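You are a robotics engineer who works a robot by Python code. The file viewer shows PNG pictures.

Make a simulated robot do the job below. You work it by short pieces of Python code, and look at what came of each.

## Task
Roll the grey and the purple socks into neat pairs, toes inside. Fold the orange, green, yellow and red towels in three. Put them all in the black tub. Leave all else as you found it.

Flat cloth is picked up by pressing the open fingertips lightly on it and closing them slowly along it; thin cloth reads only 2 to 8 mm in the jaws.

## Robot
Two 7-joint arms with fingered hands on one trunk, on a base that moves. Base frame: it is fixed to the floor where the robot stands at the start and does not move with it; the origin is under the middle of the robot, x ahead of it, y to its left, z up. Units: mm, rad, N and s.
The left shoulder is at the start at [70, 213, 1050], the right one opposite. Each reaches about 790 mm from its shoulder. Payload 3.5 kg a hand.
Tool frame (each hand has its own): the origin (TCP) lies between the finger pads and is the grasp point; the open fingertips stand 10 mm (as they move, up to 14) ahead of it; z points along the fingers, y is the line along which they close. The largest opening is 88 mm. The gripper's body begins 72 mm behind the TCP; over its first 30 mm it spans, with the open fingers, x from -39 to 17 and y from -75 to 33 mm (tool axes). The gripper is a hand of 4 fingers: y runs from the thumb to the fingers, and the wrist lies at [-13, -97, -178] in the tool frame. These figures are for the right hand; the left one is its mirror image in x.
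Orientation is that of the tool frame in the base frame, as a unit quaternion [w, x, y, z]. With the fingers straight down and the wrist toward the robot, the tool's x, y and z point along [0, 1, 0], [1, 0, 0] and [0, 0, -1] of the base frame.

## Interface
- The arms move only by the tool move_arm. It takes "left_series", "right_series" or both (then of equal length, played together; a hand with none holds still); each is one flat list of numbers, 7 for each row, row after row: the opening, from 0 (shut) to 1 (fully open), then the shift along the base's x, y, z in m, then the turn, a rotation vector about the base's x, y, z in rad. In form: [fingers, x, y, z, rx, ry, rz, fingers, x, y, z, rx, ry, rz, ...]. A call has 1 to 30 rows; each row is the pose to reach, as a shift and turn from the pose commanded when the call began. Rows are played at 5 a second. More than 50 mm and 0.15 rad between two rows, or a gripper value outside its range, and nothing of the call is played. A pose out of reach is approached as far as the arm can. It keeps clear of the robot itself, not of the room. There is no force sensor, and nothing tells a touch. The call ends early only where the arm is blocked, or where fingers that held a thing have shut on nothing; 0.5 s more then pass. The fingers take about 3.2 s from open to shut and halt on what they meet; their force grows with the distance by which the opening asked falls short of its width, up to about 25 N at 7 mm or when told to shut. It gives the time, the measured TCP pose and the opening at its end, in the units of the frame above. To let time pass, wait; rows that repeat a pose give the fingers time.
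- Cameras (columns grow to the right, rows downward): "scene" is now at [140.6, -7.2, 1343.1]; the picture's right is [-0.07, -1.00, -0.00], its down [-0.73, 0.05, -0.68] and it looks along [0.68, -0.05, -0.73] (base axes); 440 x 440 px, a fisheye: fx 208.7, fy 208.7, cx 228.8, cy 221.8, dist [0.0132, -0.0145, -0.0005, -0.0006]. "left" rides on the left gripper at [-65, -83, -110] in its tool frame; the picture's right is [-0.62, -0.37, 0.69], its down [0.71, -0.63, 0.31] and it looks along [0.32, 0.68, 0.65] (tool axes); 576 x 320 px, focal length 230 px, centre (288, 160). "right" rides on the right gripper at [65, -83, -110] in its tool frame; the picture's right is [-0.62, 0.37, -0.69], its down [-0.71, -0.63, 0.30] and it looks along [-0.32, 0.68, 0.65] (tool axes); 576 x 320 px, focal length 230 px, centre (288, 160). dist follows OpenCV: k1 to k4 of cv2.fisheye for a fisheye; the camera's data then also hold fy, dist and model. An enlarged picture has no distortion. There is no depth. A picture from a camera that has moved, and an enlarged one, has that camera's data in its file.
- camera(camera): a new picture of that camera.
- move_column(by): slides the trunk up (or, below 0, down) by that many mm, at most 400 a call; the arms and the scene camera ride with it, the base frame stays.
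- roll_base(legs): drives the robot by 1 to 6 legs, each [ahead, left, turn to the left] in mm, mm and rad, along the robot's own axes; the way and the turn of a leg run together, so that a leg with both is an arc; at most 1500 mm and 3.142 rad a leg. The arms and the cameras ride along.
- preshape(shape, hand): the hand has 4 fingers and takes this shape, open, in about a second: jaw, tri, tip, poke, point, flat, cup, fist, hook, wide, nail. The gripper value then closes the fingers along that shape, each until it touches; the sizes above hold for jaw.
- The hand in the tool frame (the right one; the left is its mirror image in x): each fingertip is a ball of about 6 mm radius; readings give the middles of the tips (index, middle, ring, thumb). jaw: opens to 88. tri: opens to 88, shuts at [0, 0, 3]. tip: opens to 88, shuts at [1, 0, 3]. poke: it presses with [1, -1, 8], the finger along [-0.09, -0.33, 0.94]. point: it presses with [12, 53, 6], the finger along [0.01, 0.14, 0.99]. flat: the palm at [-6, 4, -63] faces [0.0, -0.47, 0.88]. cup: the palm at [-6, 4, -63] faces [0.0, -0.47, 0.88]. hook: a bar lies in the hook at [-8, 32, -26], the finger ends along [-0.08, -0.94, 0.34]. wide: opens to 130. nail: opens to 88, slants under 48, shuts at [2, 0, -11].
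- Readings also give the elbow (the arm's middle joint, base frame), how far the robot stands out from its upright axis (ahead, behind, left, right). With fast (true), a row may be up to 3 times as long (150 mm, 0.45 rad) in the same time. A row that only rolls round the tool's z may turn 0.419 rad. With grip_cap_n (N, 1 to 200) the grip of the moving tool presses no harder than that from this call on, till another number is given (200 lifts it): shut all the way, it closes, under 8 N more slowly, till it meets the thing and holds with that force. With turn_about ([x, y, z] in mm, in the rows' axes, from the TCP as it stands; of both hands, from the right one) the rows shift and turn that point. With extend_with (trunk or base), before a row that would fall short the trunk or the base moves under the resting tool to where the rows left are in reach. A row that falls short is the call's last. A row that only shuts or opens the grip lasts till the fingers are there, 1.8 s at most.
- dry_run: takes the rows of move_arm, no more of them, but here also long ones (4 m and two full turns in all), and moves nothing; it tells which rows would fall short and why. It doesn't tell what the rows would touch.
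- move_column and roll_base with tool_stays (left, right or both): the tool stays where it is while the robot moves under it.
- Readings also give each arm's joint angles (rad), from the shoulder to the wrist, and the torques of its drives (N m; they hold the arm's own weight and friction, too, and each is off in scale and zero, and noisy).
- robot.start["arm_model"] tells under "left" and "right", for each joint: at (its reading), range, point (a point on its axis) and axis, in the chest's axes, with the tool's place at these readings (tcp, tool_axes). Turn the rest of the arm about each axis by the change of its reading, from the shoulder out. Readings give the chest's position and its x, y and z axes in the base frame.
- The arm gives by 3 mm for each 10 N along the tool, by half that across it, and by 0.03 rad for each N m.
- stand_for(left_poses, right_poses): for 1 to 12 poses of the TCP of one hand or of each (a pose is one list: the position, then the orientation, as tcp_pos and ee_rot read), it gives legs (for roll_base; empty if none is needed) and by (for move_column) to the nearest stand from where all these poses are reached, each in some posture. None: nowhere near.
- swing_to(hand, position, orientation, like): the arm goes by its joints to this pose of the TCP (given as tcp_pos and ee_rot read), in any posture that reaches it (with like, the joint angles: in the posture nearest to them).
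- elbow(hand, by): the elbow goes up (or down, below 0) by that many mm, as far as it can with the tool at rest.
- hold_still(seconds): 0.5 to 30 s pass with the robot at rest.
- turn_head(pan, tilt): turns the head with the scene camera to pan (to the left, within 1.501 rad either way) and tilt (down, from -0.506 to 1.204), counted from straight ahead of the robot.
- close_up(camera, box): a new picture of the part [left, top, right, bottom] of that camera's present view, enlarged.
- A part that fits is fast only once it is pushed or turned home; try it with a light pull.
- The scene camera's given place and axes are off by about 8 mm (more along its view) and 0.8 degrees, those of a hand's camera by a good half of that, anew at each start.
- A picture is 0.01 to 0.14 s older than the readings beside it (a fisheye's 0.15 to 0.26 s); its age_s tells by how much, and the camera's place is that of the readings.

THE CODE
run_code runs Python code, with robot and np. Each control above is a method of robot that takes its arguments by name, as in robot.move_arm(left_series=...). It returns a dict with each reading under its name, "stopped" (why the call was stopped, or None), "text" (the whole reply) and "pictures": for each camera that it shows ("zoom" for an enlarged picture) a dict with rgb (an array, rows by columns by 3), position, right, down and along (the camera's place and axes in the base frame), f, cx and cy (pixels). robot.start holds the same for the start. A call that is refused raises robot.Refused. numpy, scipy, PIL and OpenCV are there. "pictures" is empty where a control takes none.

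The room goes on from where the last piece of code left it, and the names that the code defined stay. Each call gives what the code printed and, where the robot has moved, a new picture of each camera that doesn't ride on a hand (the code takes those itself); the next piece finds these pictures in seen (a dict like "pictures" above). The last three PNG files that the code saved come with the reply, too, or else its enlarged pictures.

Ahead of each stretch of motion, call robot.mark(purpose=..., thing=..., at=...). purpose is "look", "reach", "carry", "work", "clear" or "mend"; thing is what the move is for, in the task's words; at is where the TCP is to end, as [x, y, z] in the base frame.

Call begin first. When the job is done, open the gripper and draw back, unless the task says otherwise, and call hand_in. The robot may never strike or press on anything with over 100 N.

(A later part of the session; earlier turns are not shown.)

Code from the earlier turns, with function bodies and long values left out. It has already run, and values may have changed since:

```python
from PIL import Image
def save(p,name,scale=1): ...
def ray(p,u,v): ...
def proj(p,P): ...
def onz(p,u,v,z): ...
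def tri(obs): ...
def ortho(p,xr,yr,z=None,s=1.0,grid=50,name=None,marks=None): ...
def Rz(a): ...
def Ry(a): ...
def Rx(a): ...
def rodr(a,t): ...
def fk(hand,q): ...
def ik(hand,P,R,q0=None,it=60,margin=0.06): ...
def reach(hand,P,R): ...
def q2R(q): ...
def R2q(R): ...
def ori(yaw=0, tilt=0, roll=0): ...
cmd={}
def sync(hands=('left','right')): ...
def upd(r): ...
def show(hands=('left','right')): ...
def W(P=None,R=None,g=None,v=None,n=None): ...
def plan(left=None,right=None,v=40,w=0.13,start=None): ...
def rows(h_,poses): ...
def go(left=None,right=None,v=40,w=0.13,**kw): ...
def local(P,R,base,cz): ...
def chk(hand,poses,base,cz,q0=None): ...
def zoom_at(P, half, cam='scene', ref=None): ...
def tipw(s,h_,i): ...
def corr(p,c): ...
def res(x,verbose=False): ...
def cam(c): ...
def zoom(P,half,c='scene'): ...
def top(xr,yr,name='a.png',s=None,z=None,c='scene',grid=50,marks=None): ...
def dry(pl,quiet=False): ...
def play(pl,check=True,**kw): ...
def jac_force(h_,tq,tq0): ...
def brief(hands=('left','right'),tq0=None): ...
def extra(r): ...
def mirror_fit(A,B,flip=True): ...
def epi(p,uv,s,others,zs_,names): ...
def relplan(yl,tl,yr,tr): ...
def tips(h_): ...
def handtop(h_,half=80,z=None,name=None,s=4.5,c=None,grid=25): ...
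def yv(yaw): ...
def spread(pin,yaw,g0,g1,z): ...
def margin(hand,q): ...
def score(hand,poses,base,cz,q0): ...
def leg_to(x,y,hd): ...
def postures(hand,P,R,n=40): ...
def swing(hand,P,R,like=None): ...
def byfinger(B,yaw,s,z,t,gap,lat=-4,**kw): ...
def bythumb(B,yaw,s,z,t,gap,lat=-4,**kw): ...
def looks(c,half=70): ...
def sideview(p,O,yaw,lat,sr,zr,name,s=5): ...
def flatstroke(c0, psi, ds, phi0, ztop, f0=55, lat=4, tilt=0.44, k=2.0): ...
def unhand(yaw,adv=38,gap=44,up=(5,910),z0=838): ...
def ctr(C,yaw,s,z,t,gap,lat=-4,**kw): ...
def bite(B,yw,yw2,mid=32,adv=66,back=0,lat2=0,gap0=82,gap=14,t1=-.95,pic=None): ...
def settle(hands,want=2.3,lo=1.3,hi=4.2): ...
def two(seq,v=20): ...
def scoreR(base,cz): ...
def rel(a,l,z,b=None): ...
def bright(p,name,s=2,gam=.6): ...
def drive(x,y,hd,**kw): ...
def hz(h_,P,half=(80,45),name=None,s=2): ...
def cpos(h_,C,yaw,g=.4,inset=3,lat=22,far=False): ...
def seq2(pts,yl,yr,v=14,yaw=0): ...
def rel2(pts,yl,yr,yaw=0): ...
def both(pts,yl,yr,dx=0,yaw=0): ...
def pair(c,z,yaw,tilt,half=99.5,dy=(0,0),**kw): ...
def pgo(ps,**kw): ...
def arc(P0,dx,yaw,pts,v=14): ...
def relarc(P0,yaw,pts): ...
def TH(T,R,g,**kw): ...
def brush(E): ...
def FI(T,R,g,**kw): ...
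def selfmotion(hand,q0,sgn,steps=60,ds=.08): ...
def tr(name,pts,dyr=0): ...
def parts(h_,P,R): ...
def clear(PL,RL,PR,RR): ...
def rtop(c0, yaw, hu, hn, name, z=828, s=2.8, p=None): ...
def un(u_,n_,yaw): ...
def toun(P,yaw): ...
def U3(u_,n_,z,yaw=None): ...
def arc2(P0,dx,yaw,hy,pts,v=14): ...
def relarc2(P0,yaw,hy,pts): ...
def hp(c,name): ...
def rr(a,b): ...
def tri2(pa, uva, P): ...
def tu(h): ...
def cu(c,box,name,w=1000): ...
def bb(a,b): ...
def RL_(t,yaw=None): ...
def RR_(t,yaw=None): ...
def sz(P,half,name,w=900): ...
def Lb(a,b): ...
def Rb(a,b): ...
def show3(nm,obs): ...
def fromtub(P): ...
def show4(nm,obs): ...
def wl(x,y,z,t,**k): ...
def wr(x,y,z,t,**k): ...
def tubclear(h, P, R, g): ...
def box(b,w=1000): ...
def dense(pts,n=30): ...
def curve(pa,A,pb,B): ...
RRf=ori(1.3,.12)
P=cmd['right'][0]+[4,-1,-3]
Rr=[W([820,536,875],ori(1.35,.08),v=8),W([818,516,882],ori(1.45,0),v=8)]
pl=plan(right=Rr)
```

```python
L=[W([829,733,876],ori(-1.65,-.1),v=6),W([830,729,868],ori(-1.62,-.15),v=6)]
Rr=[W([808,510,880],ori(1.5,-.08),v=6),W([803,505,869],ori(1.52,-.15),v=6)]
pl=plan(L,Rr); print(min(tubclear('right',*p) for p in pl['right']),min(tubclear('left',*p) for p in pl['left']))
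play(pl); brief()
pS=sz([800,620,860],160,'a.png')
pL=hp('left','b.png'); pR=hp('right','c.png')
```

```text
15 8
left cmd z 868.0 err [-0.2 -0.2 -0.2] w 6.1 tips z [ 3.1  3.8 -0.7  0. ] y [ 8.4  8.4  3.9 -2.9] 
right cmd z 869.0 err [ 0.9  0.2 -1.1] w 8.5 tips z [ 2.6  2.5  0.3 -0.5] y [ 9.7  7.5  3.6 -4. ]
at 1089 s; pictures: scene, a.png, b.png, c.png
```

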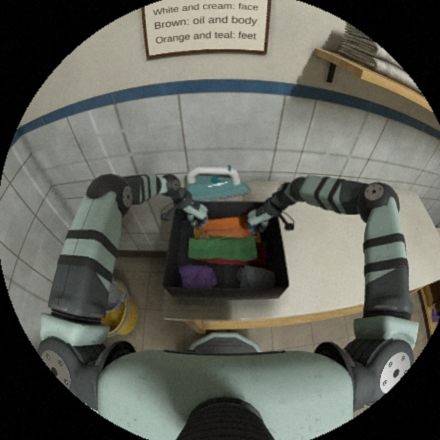

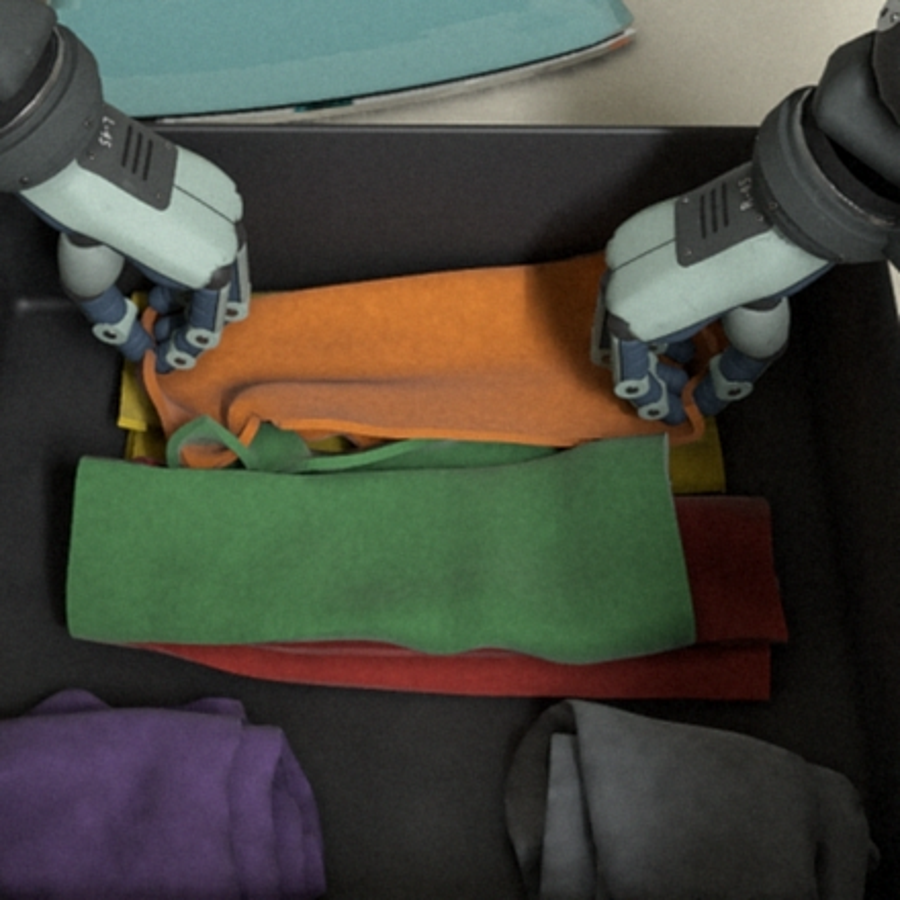

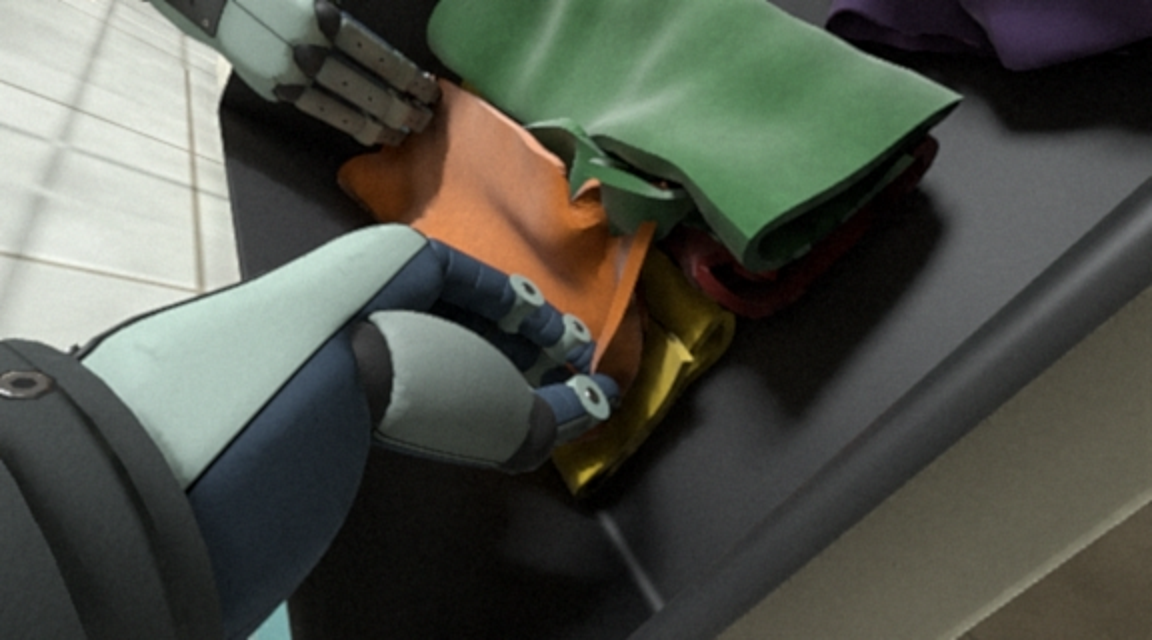

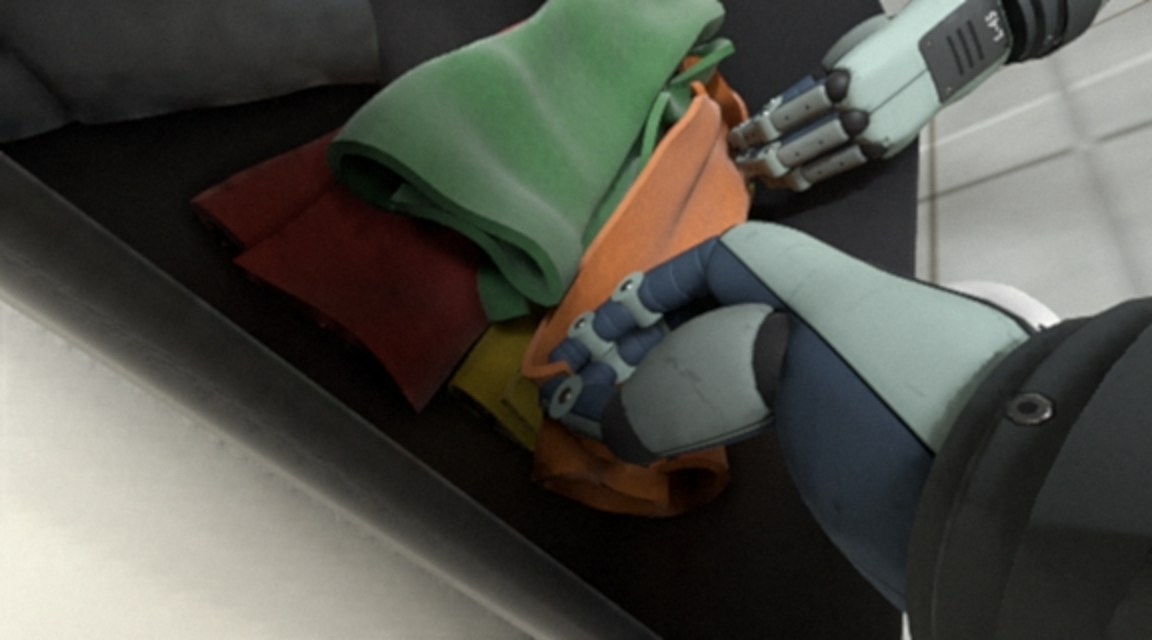

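```python
Rk=ori(-1.6,-.33)
L=[FI([830,724,863],ori(-1.6,-.25),.22,n=4),FI([830,742,862],Rk,.22,v=6),FI([829,752,866],Rk,.2,v=6),FI([826,745,900],Rk,.2,v=14),W([815,735,950],ori(-1.5,-.2),.2,v=25)]
pl=plan(L); print([tubclear('left',*p) for p in pl['left']])
if min(tubclear('left',*p) for p in pl['left'])>=3:
    play(pl); brief()
    pS=sz([800,680,860],100,'a.png')
    pL=hp('left','b.png')
```

```text
[13, 13, 14, 14, 9, 5, 1, -4, -9, -5, 4, 14, 27, 39]
at 1089 s; pictures: none, as the robot has not moved
```

```python
Rk=ori(-1.6,-.5)
L=[FI([829,724,863],ori(-1.6,-.33),.2,n=4),FI([828,740,862],Rk,.18,v=6),FI([827,747,866],Rk,.16,v=6),FI([825,742,900],ori(-1.6,-.45),.16,v=14),W([815,730,950],ori(-1.5,-.25),.2,v=25)]
pl=plan(L); print([tubclear('left',*p) for p in pl['left']])
if min(tubclear('left',*p) for p in pl['left'])>=3:
    play(pl); brief()
    pS=sz([800,680,860],100,'a.png')
    pL=hp('left','b.png')
```

```text
[14, 14, 15, 16, 16, 16, 15, 12, 9, 11, 16, 23, 32, 39]
left cmd z 950.0 err [ 0.  -0.2 -0.6] w 16.9 tips z [2.7 4.4 0.4 2.2] y [ 15.4  13.6  15.4 -15.9] 
right cmd z 869.0 err [ 0.5 -0.1 -1.2] w 8.5 tips z [ 2.6  2.5  0.3 -0.5] y [ 9.7  7.5  3.6 -4. ]
at 1093 s; pictures: scene, a.png, b.png
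```

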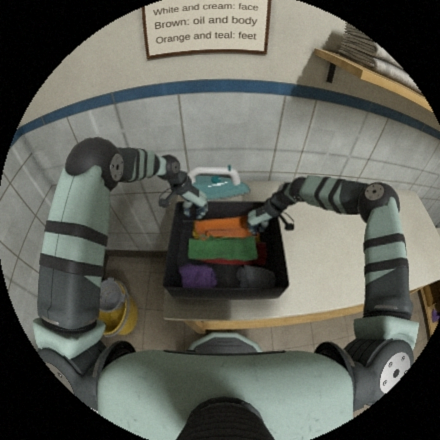

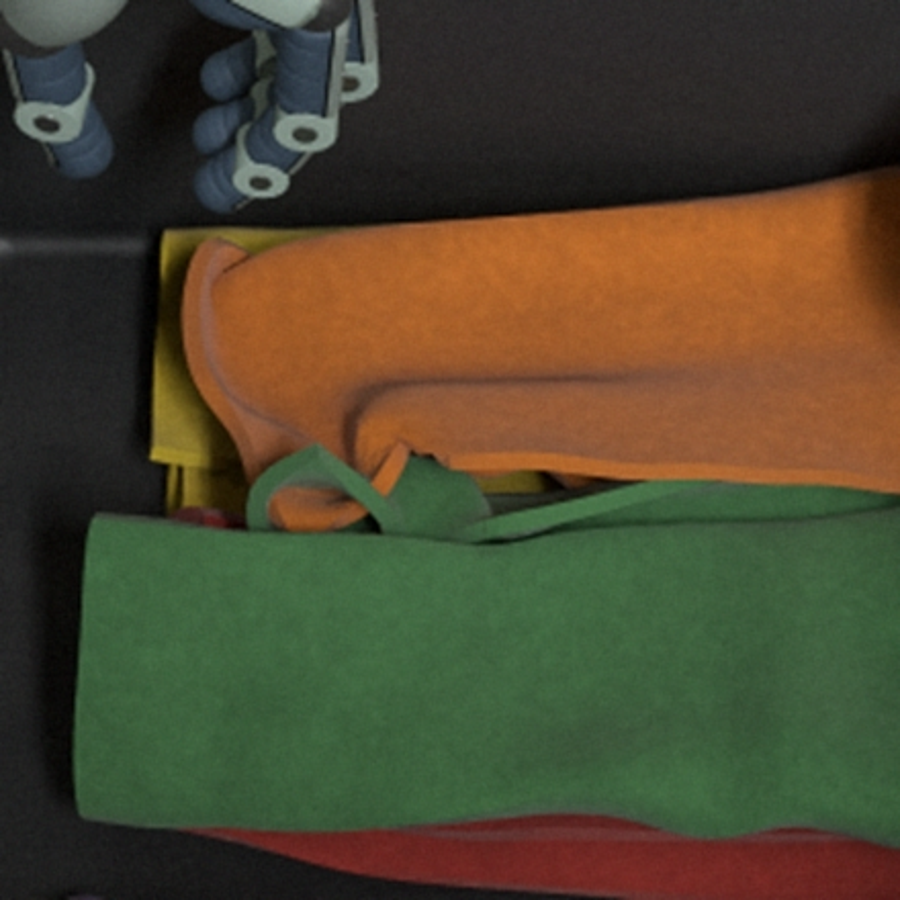

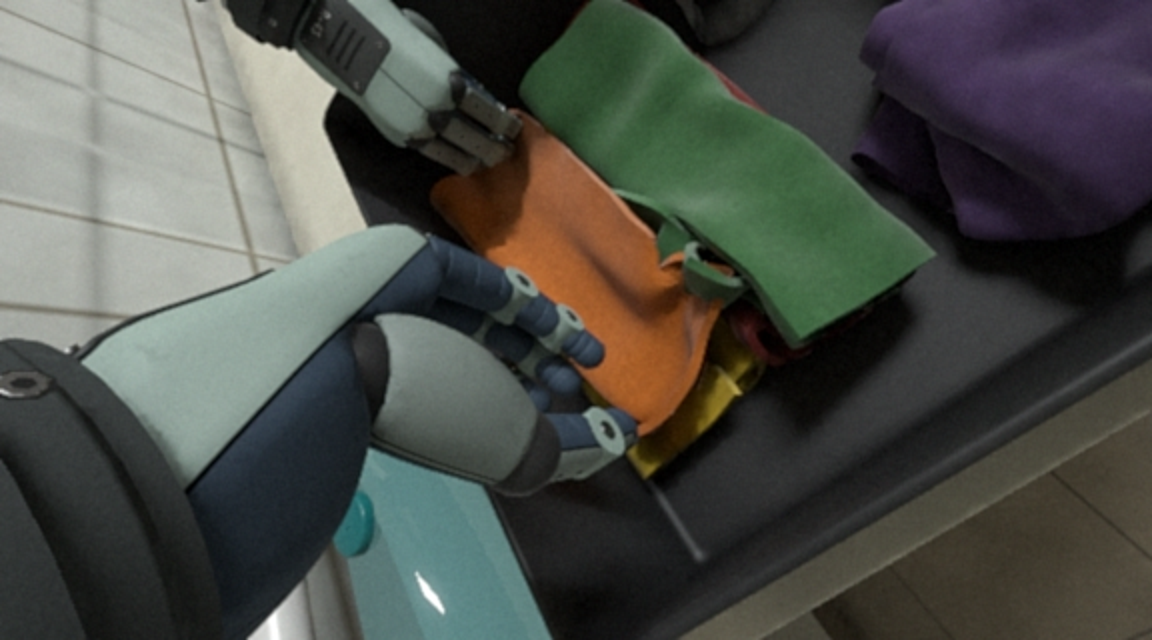

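```python
Rr=[FI([803,511,864],ori(1.5,-.33),.2,n=4),FI([803,498,864],ori(1.5,-.48),.18,v=6),FI([803,502,900],ori(1.5,-.45),.18,v=14),W([785,505,945],ori(1.5,-.1),.3,v=25)]
pl=plan(right=Rr); print([tubclear('right',*p) for p in pl['right']])
if min(tubclear('right',*p) for p in pl['right'])>=3:
    robot.mark(purpose="clear",thing="orange towel",at=[785.,505.,945.])
    play(pl); brief()
    pS=sz([790,620,860],160,'a.png')
    pL=hp('left','b.png'); pR=hp('right','c.png')
```

```text
[16, 16, 17, 18, 16, 15, 16, 21, 28, 31, 34, 38]
left cmd z 950.0 err [-0.3 -0.3 -0.5] w 16.9 tips z [2.7 4.4 0.4 2.2] y [ 15.4  13.6  15.4 -15.9] 
right cmd z 945.0 err [ 0.  -0.4 -0.5] w 25.6 tips z [ 2.7  3.4 -0.5  2.7] y [ 18.7  19.2  18.6 -20.1]
at 1096 s; pictures: scene, a.png, b.png, c.png
```

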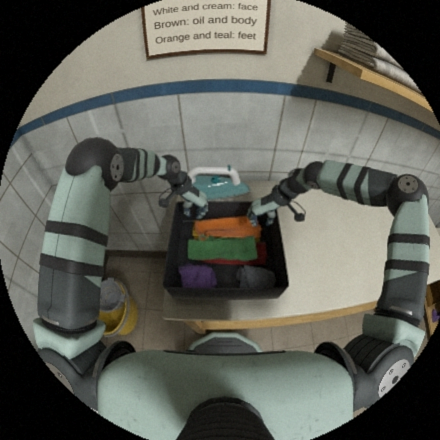

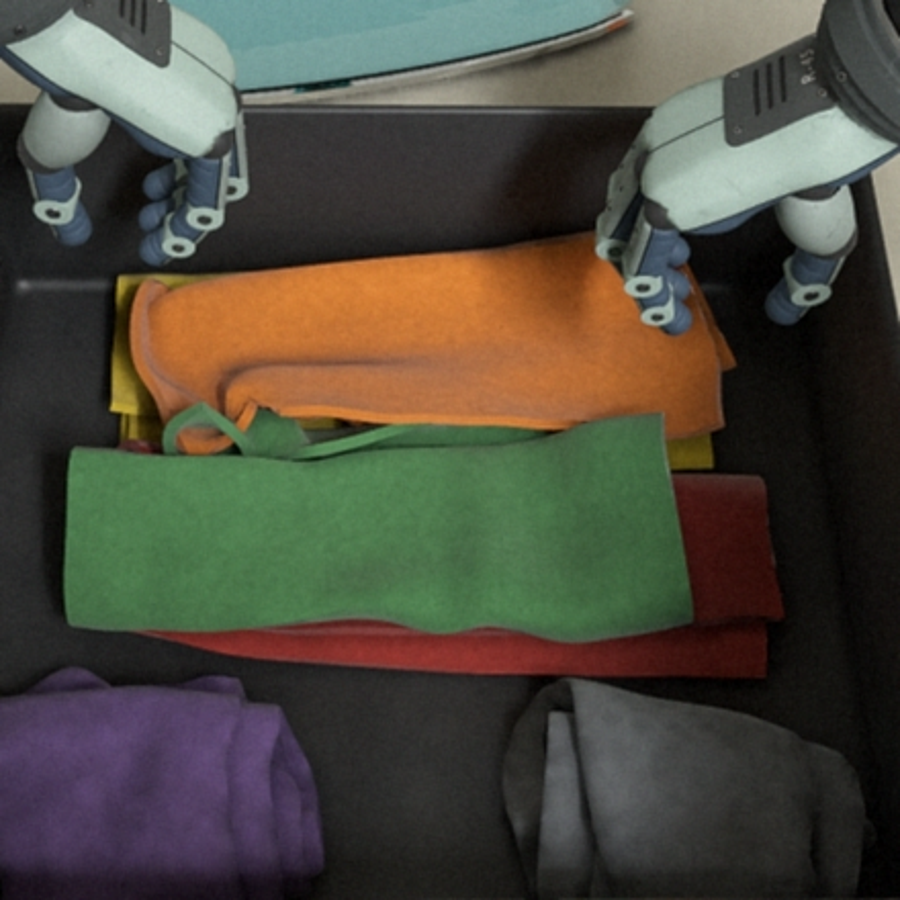

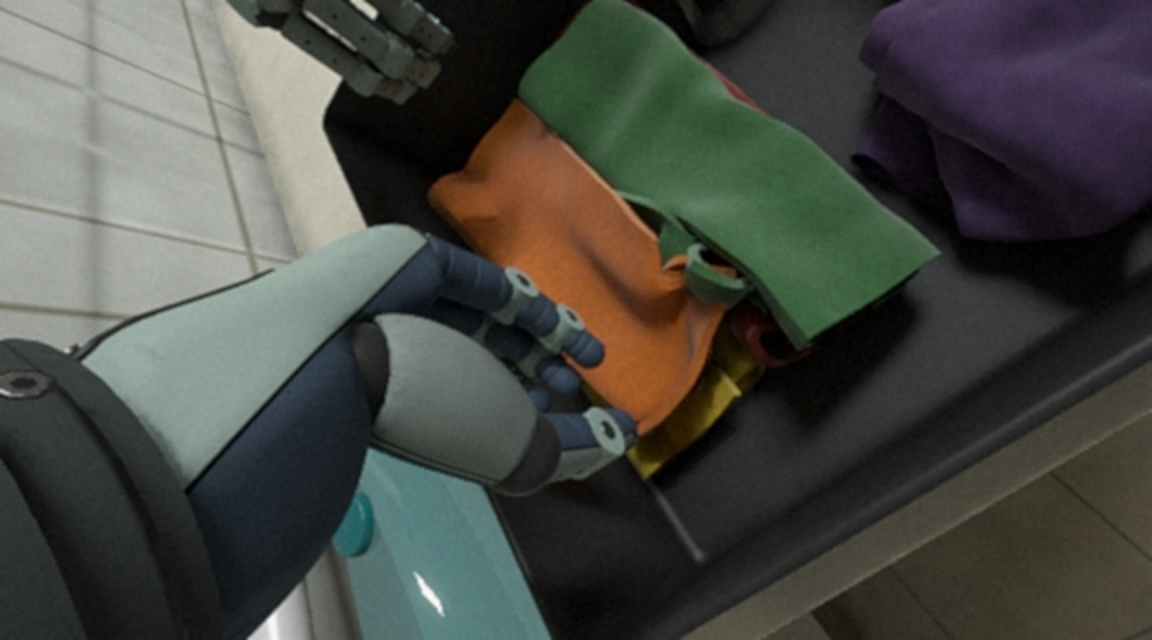

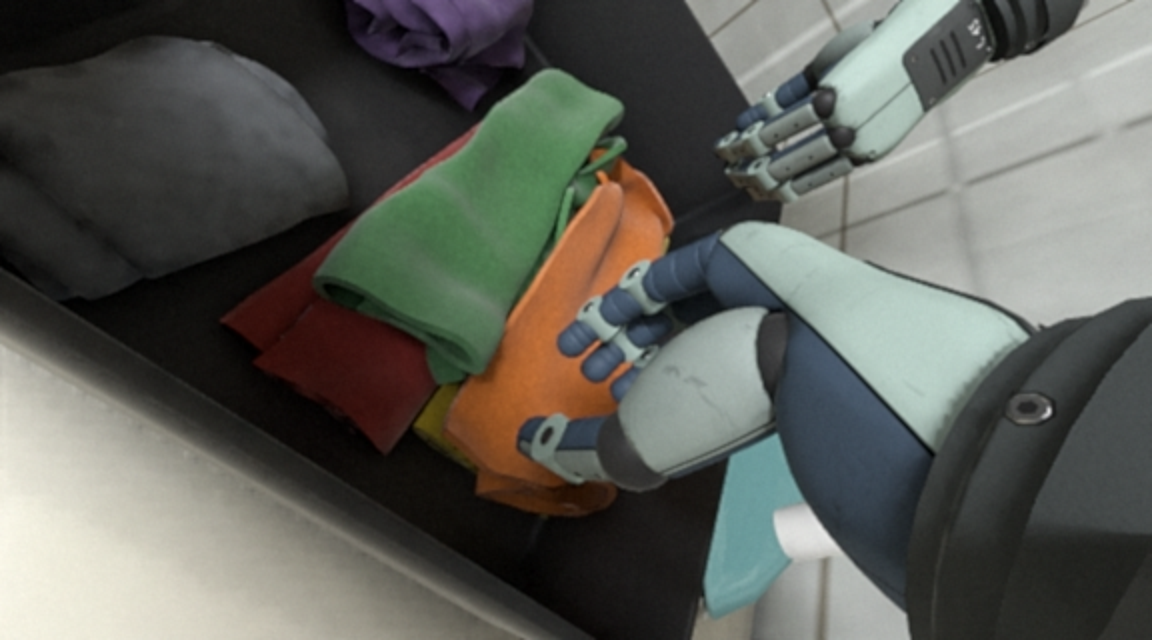

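```python
top((660,900),(450,800),'a.png',z=852,grid=25,s=3)
def cub(c,box,name,w=1000,gam=.6):
    p=robot.close_up(camera=c,box=box)['pictures']['zoom']; im=np.asarray(p['rgb']).astype(float); im=(255*(im/255)**gam).astype(np.uint8); h=int(w*(box[3]-box[1])/(box[2]-box[0])); Image.fromarray(im).resize((w,h),Image.BICUBIC).save(name)
cub('right',[100,115,320,270],'b.png',1100)
cub('left',[300,100,480,250],'c.png',1100)
```

```text
at 1096 s; pictures: a.png, b.png, c.png
```

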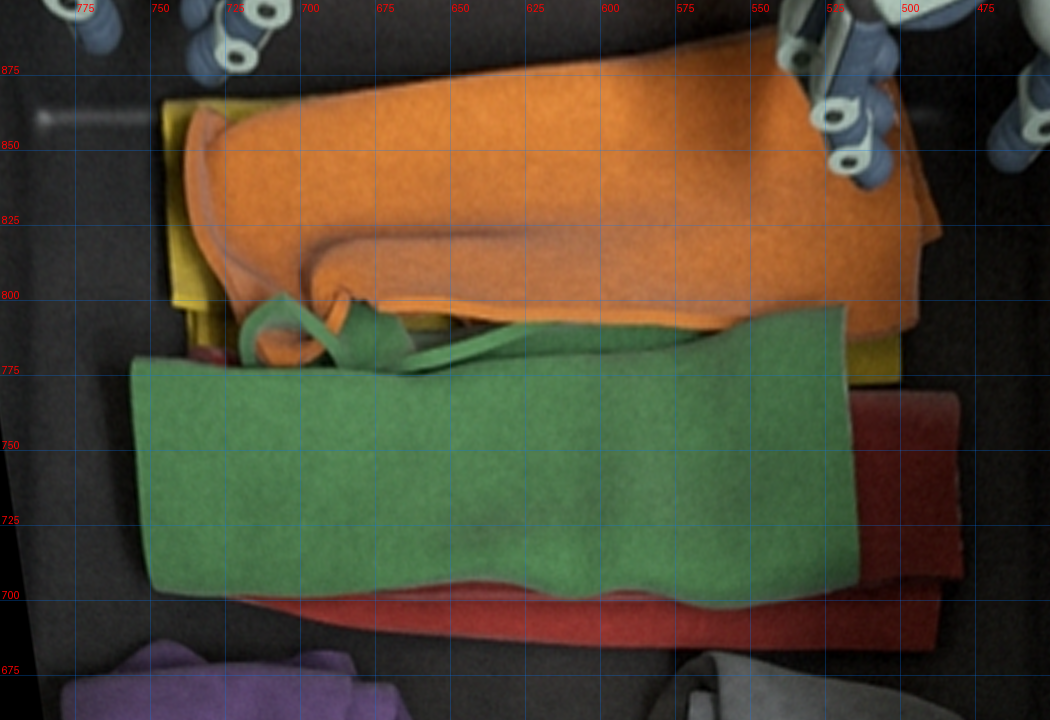

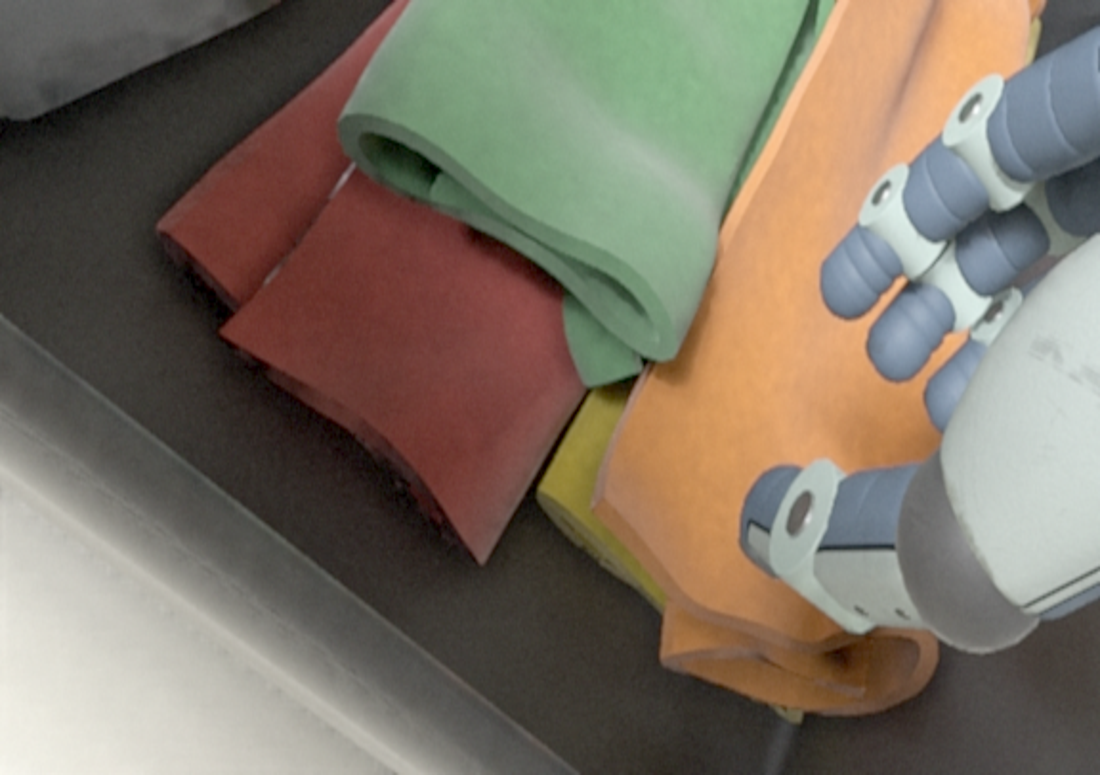

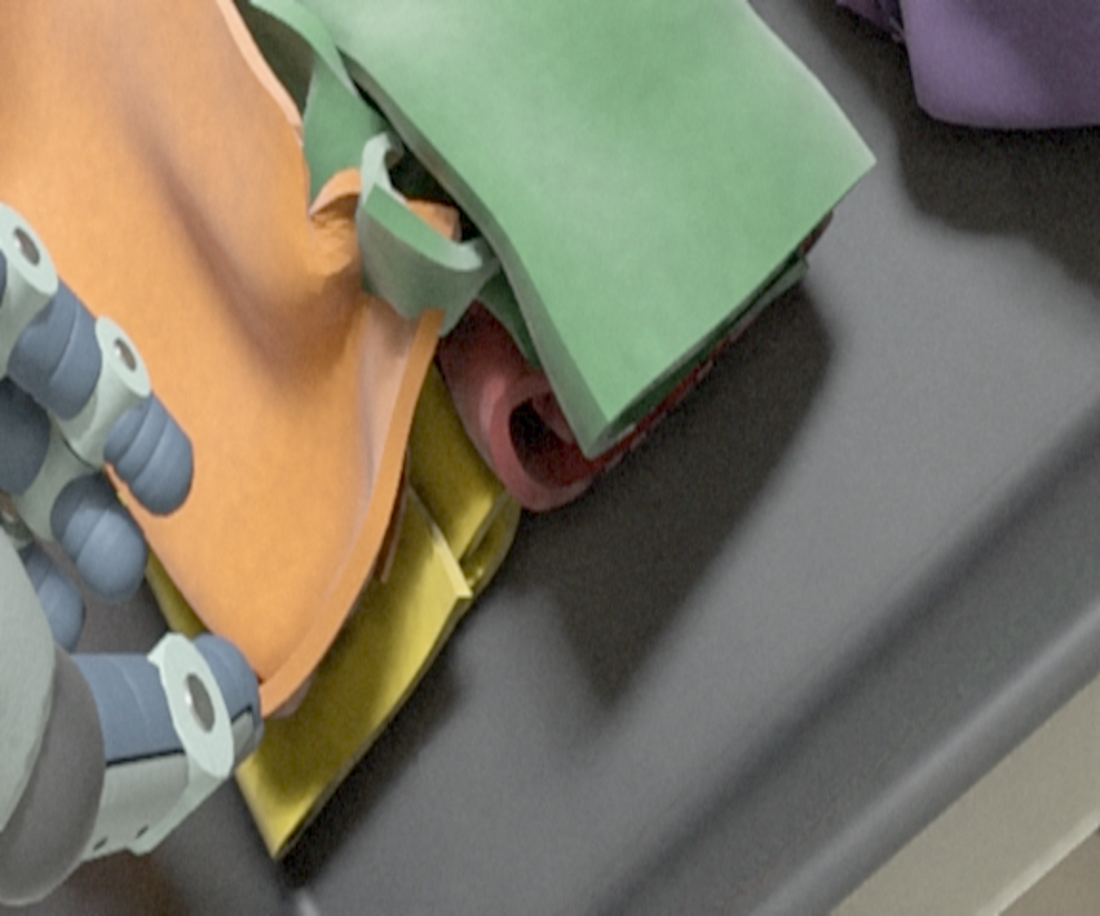

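```python
cub('right',[270,50,350,130],'b.png',900,.8)
cub('left',[315,105,395,185],'c.png',900,.8)
pS=sz([785,695,880],40,'a.png')
pL=cam('left'); pR=cam('right')
```

```text
at 1096 s; pictures: b.png, c.png, a.png
```

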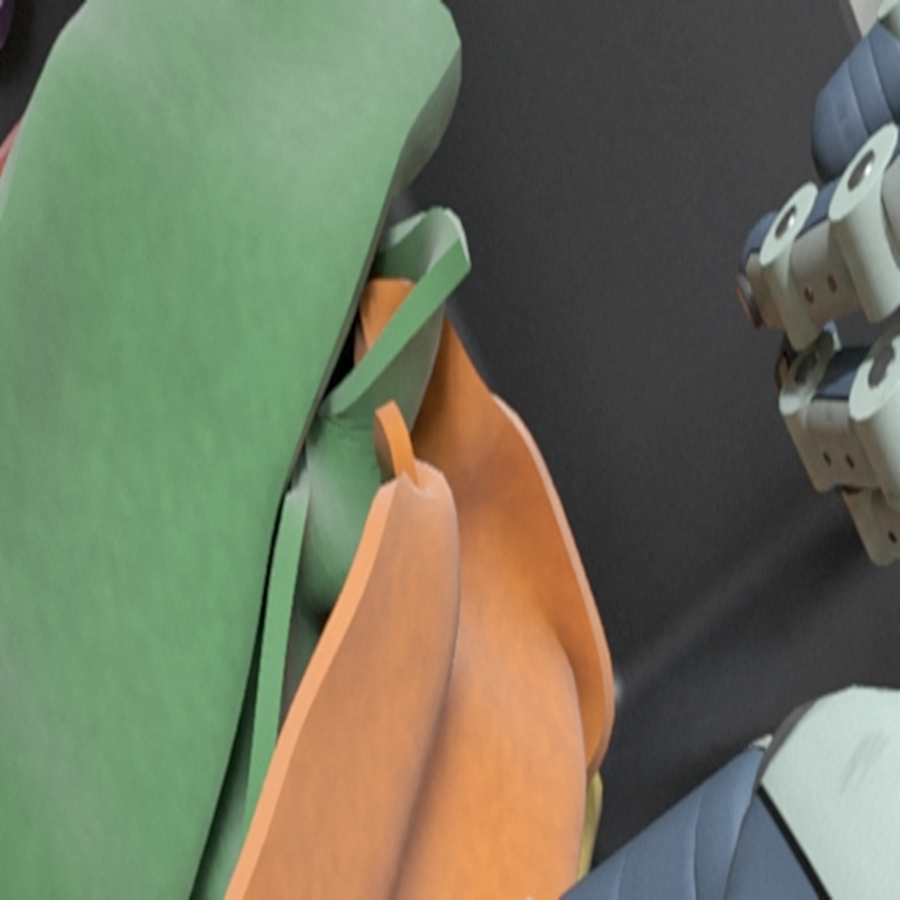

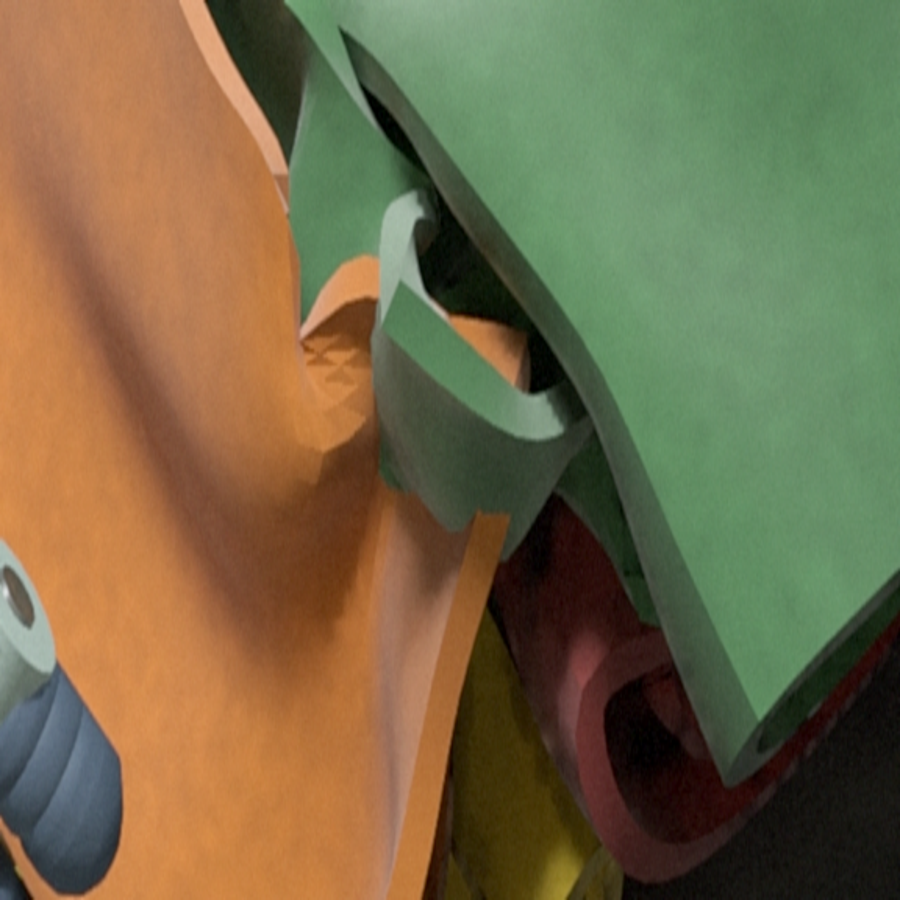

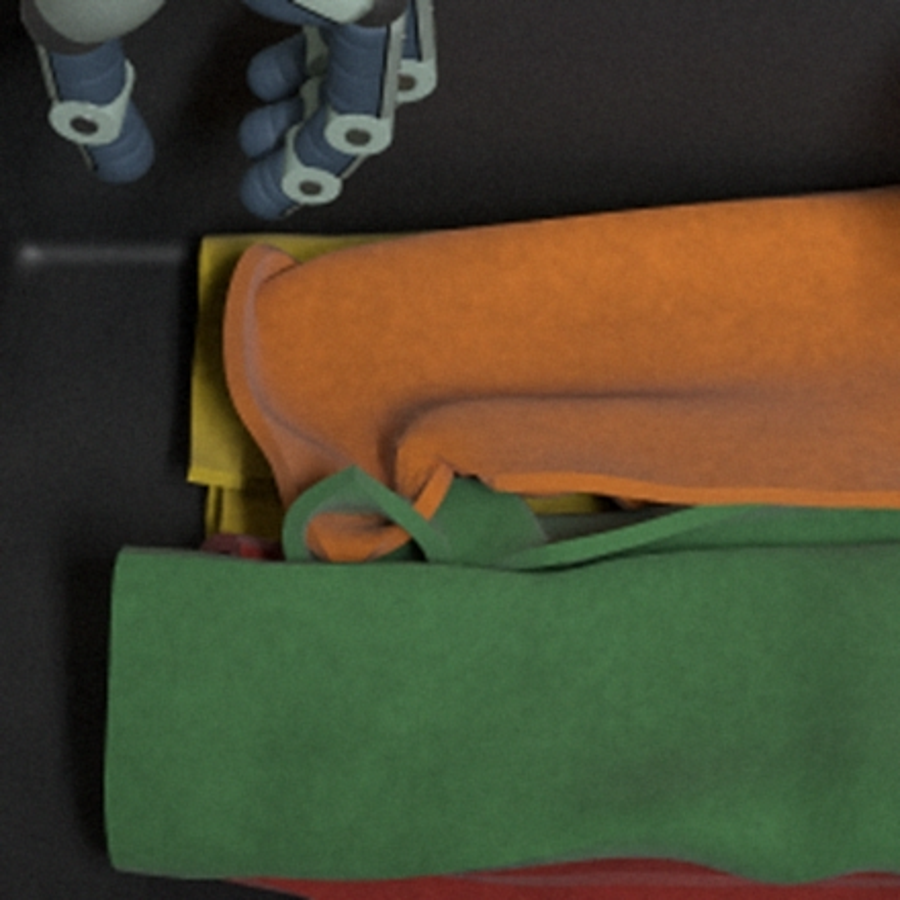

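```python
Rk_=box([270,50,350,130],900); Lk_=box([315,105,395,185],900)
show4('green tip',[(pR,*Rk_(468,262)),(pL,*Lk_(400,285))])
show4('orange kink',[(pR,*Rk_(415,470)),(pL,*Lk_(302,340))])
show4('green far right',[(pR,484/2,368/2),(pL,521/2,92/2)])
show4('green near left',[(pR,548/2,70/2),(pL,940/2,255/2)])
show4('orange flap corner',[(pR,447/2,430/2),(pL,516/2,98/2)])
show4('orange far right',[(pR,613/2,490/2),(pL,430/2,192/2)])
cub('right',[150,125,260,205],'b.png',1100,.5)
cub('right',[215,200,320,270],'c.png',1100,.5)
```

```text
green tip [769.3 697.6 896.4] [0.5, 0.5]
orange kink [781.4 687.3 880.3] [2.5, 2.5]
green far right [779.5 524.2 881.4] [0.7, 0.7]
green near left [705.9 746.3 855. ] [1.0, 1.0]
orange flap corner [787.6 498.5 862.5] [0.6, 0.6]
orange far right [869.2 516.6 888.1] [0.5, 0.5]
at 1096 s; pictures: b.png, c.png
```

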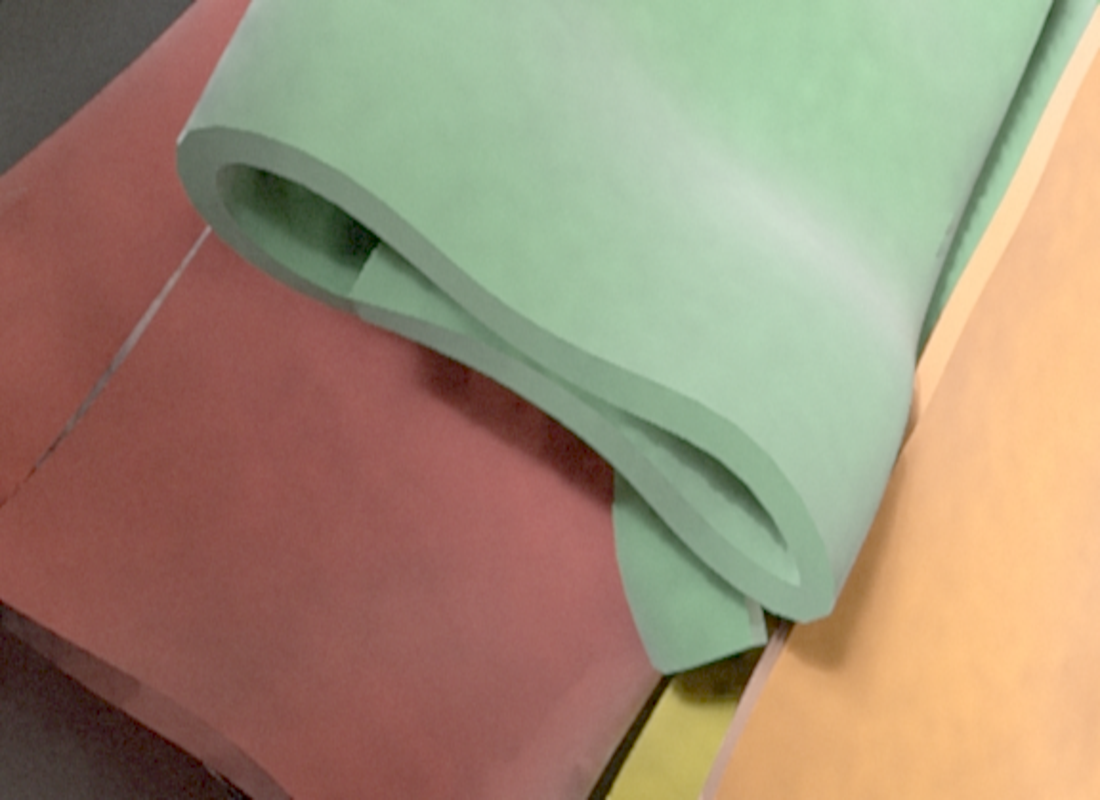

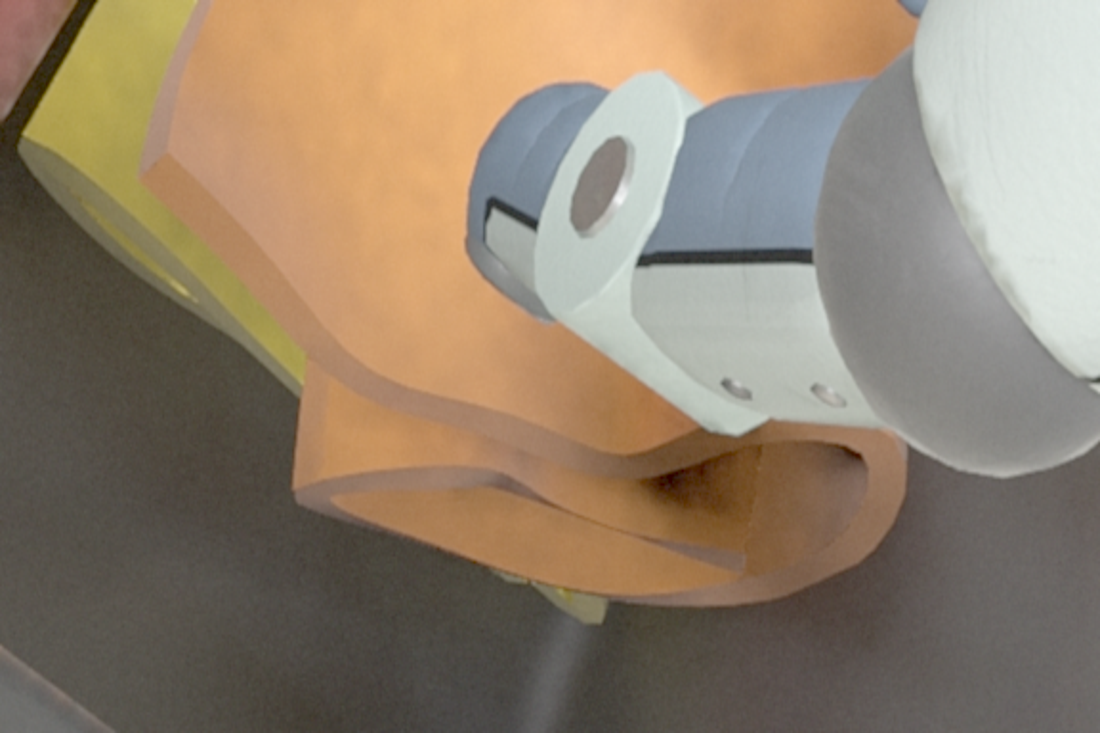

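```python
Rg=RR_(.05,0)
Rr=[W([762,531,905],Rg,.3,v=20),W([760,532,868],Rg,.3,v=10)]
pl=plan(right=Rr); print([tubclear('right',*p) for p in pl['right']])
robot.mark(purpose="mend",thing="green towel",at=[760.,532.,868.])
play(pl); brief(); print([np.round(t,1).tolist() for t in tips('right')])
cub('right',[140,90,380,290],'b.png',1000,.7)
pS=sz([760,540,860],90,'a.png')
```

```text
[40, 35, 34, 32, 32, 28, 19]
left cmd z 950.0 err [-0.8 -0.8 -0.3] w 16.9 tips z [2.7 4.4 0.4 2.2] y [ 15.4  13.6  15.4 -15.9] 
right cmd z 868.0 err [-0.5 -0.5 -1.3] w 25.8 tips z [ 2.7  3.4 -0.5  2.7] y [ 18.7  19.2  18.6 -20.1] 
[[754.5, 550.3, 864.9], [768.6, 550.8, 864.2], [782.4, 550.0, 868.1], [759.3, 511.5, 863.1]]
at 1098 s; pictures: scene, b.png, a.png
```

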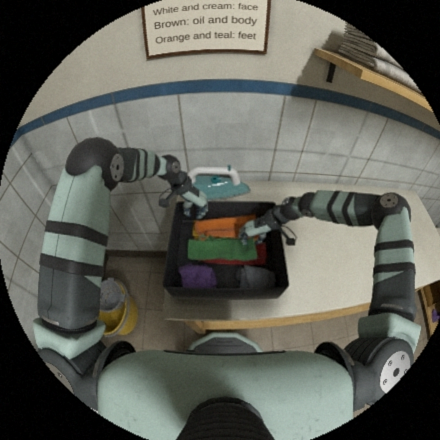

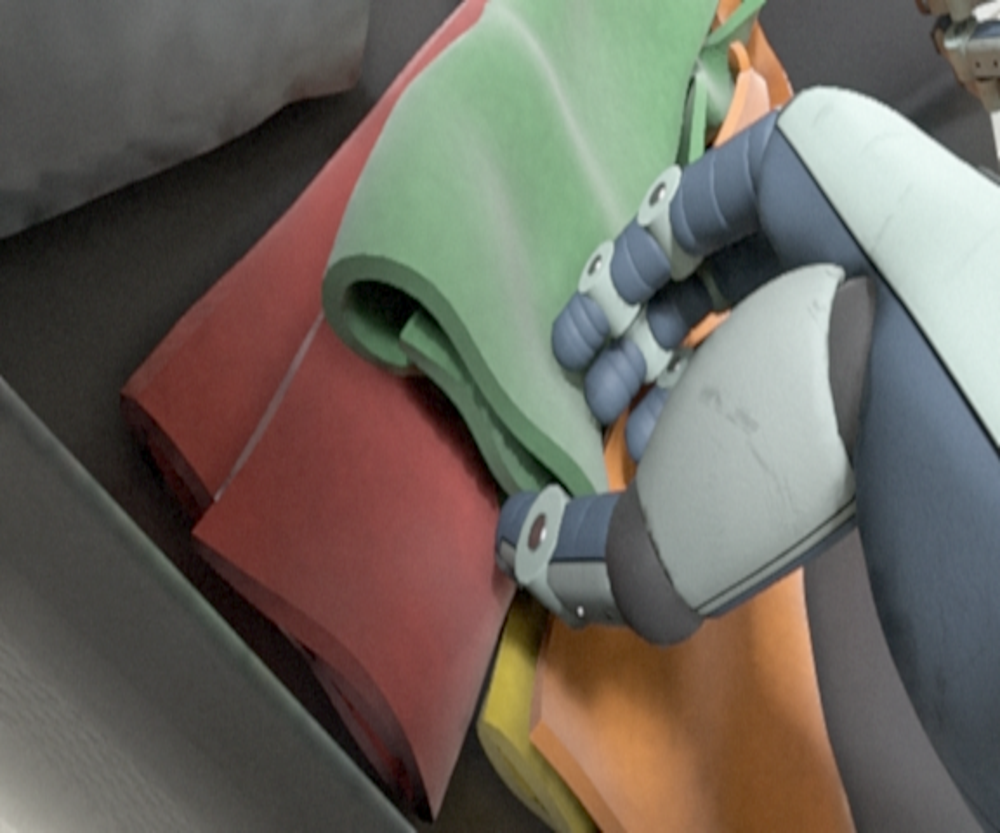

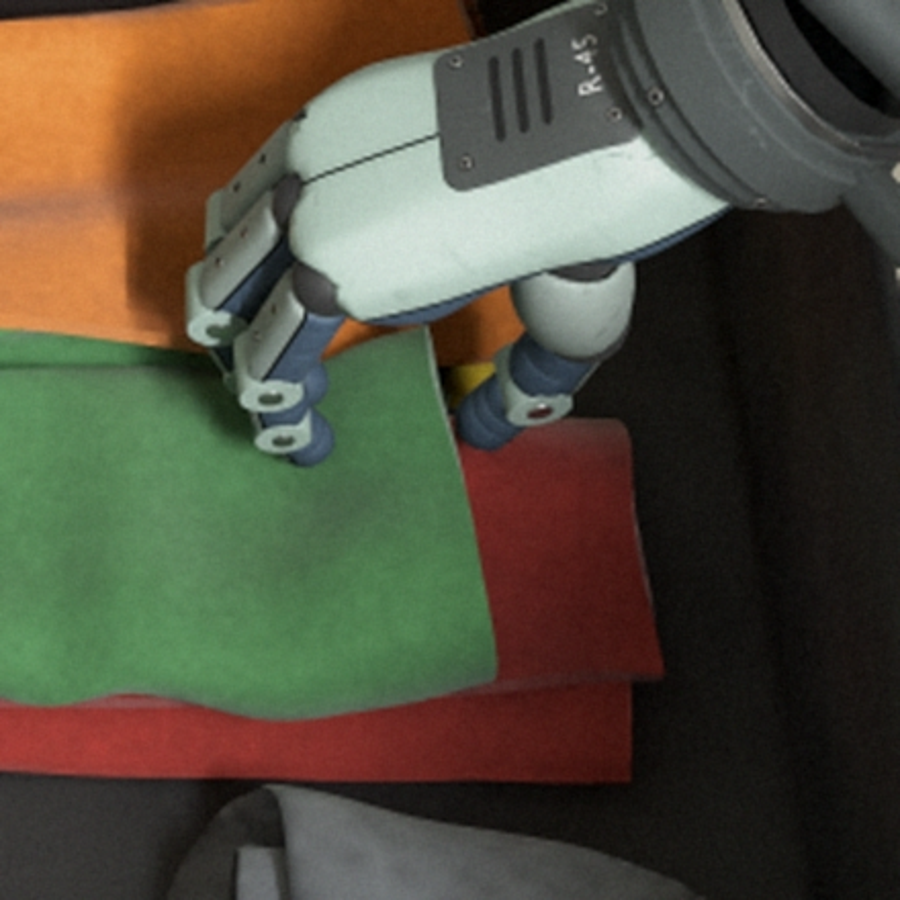

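```python
go(right=[W([756,533,866],None,.26,n=2),W([756,538,866],None,0,n=5),W(n=2)],grip_cap_n=12)
brief()
go(right=[W([756,535,880],None,v=8),W([752,532,908],RR_(.12,0),v=10)])
brief()
cub('right',[140,70,380,290],'b.png',1000,.7)
pS=sz([760,560,860],110,'a.png')
pL=hp('left','c.png')
```

```text
left cmd z 950.0 err [-0.7 -0.8 -0.4] w 16.9 tips z [2.7 4.4 0.4 2.2] y [ 15.4  13.6  15.4 -15.9] 
right cmd z 866.0 err [ 0.3 -0.7 -0.6] w 9.8 tips z [ 3.3  3.  -0.1  0.1] y [10.9 10.5  6.8 -4.1] 
left cmd z 950.0 err [-0.7 -0.9 -0.3] w 16.9 tips z [2.7 4.4 0.4 2.2] y [ 15.4  13.6  15.4 -15.9] 
right cmd z 908.0 err [ 0.2 -0.4 -0.8] w 9.2 tips z [3.3 3.4 0.2 0.4] y [10.9 10.4  4.6 -3.4]
at 1101 s; pictures: scene, b.png, a.png, c.png
```

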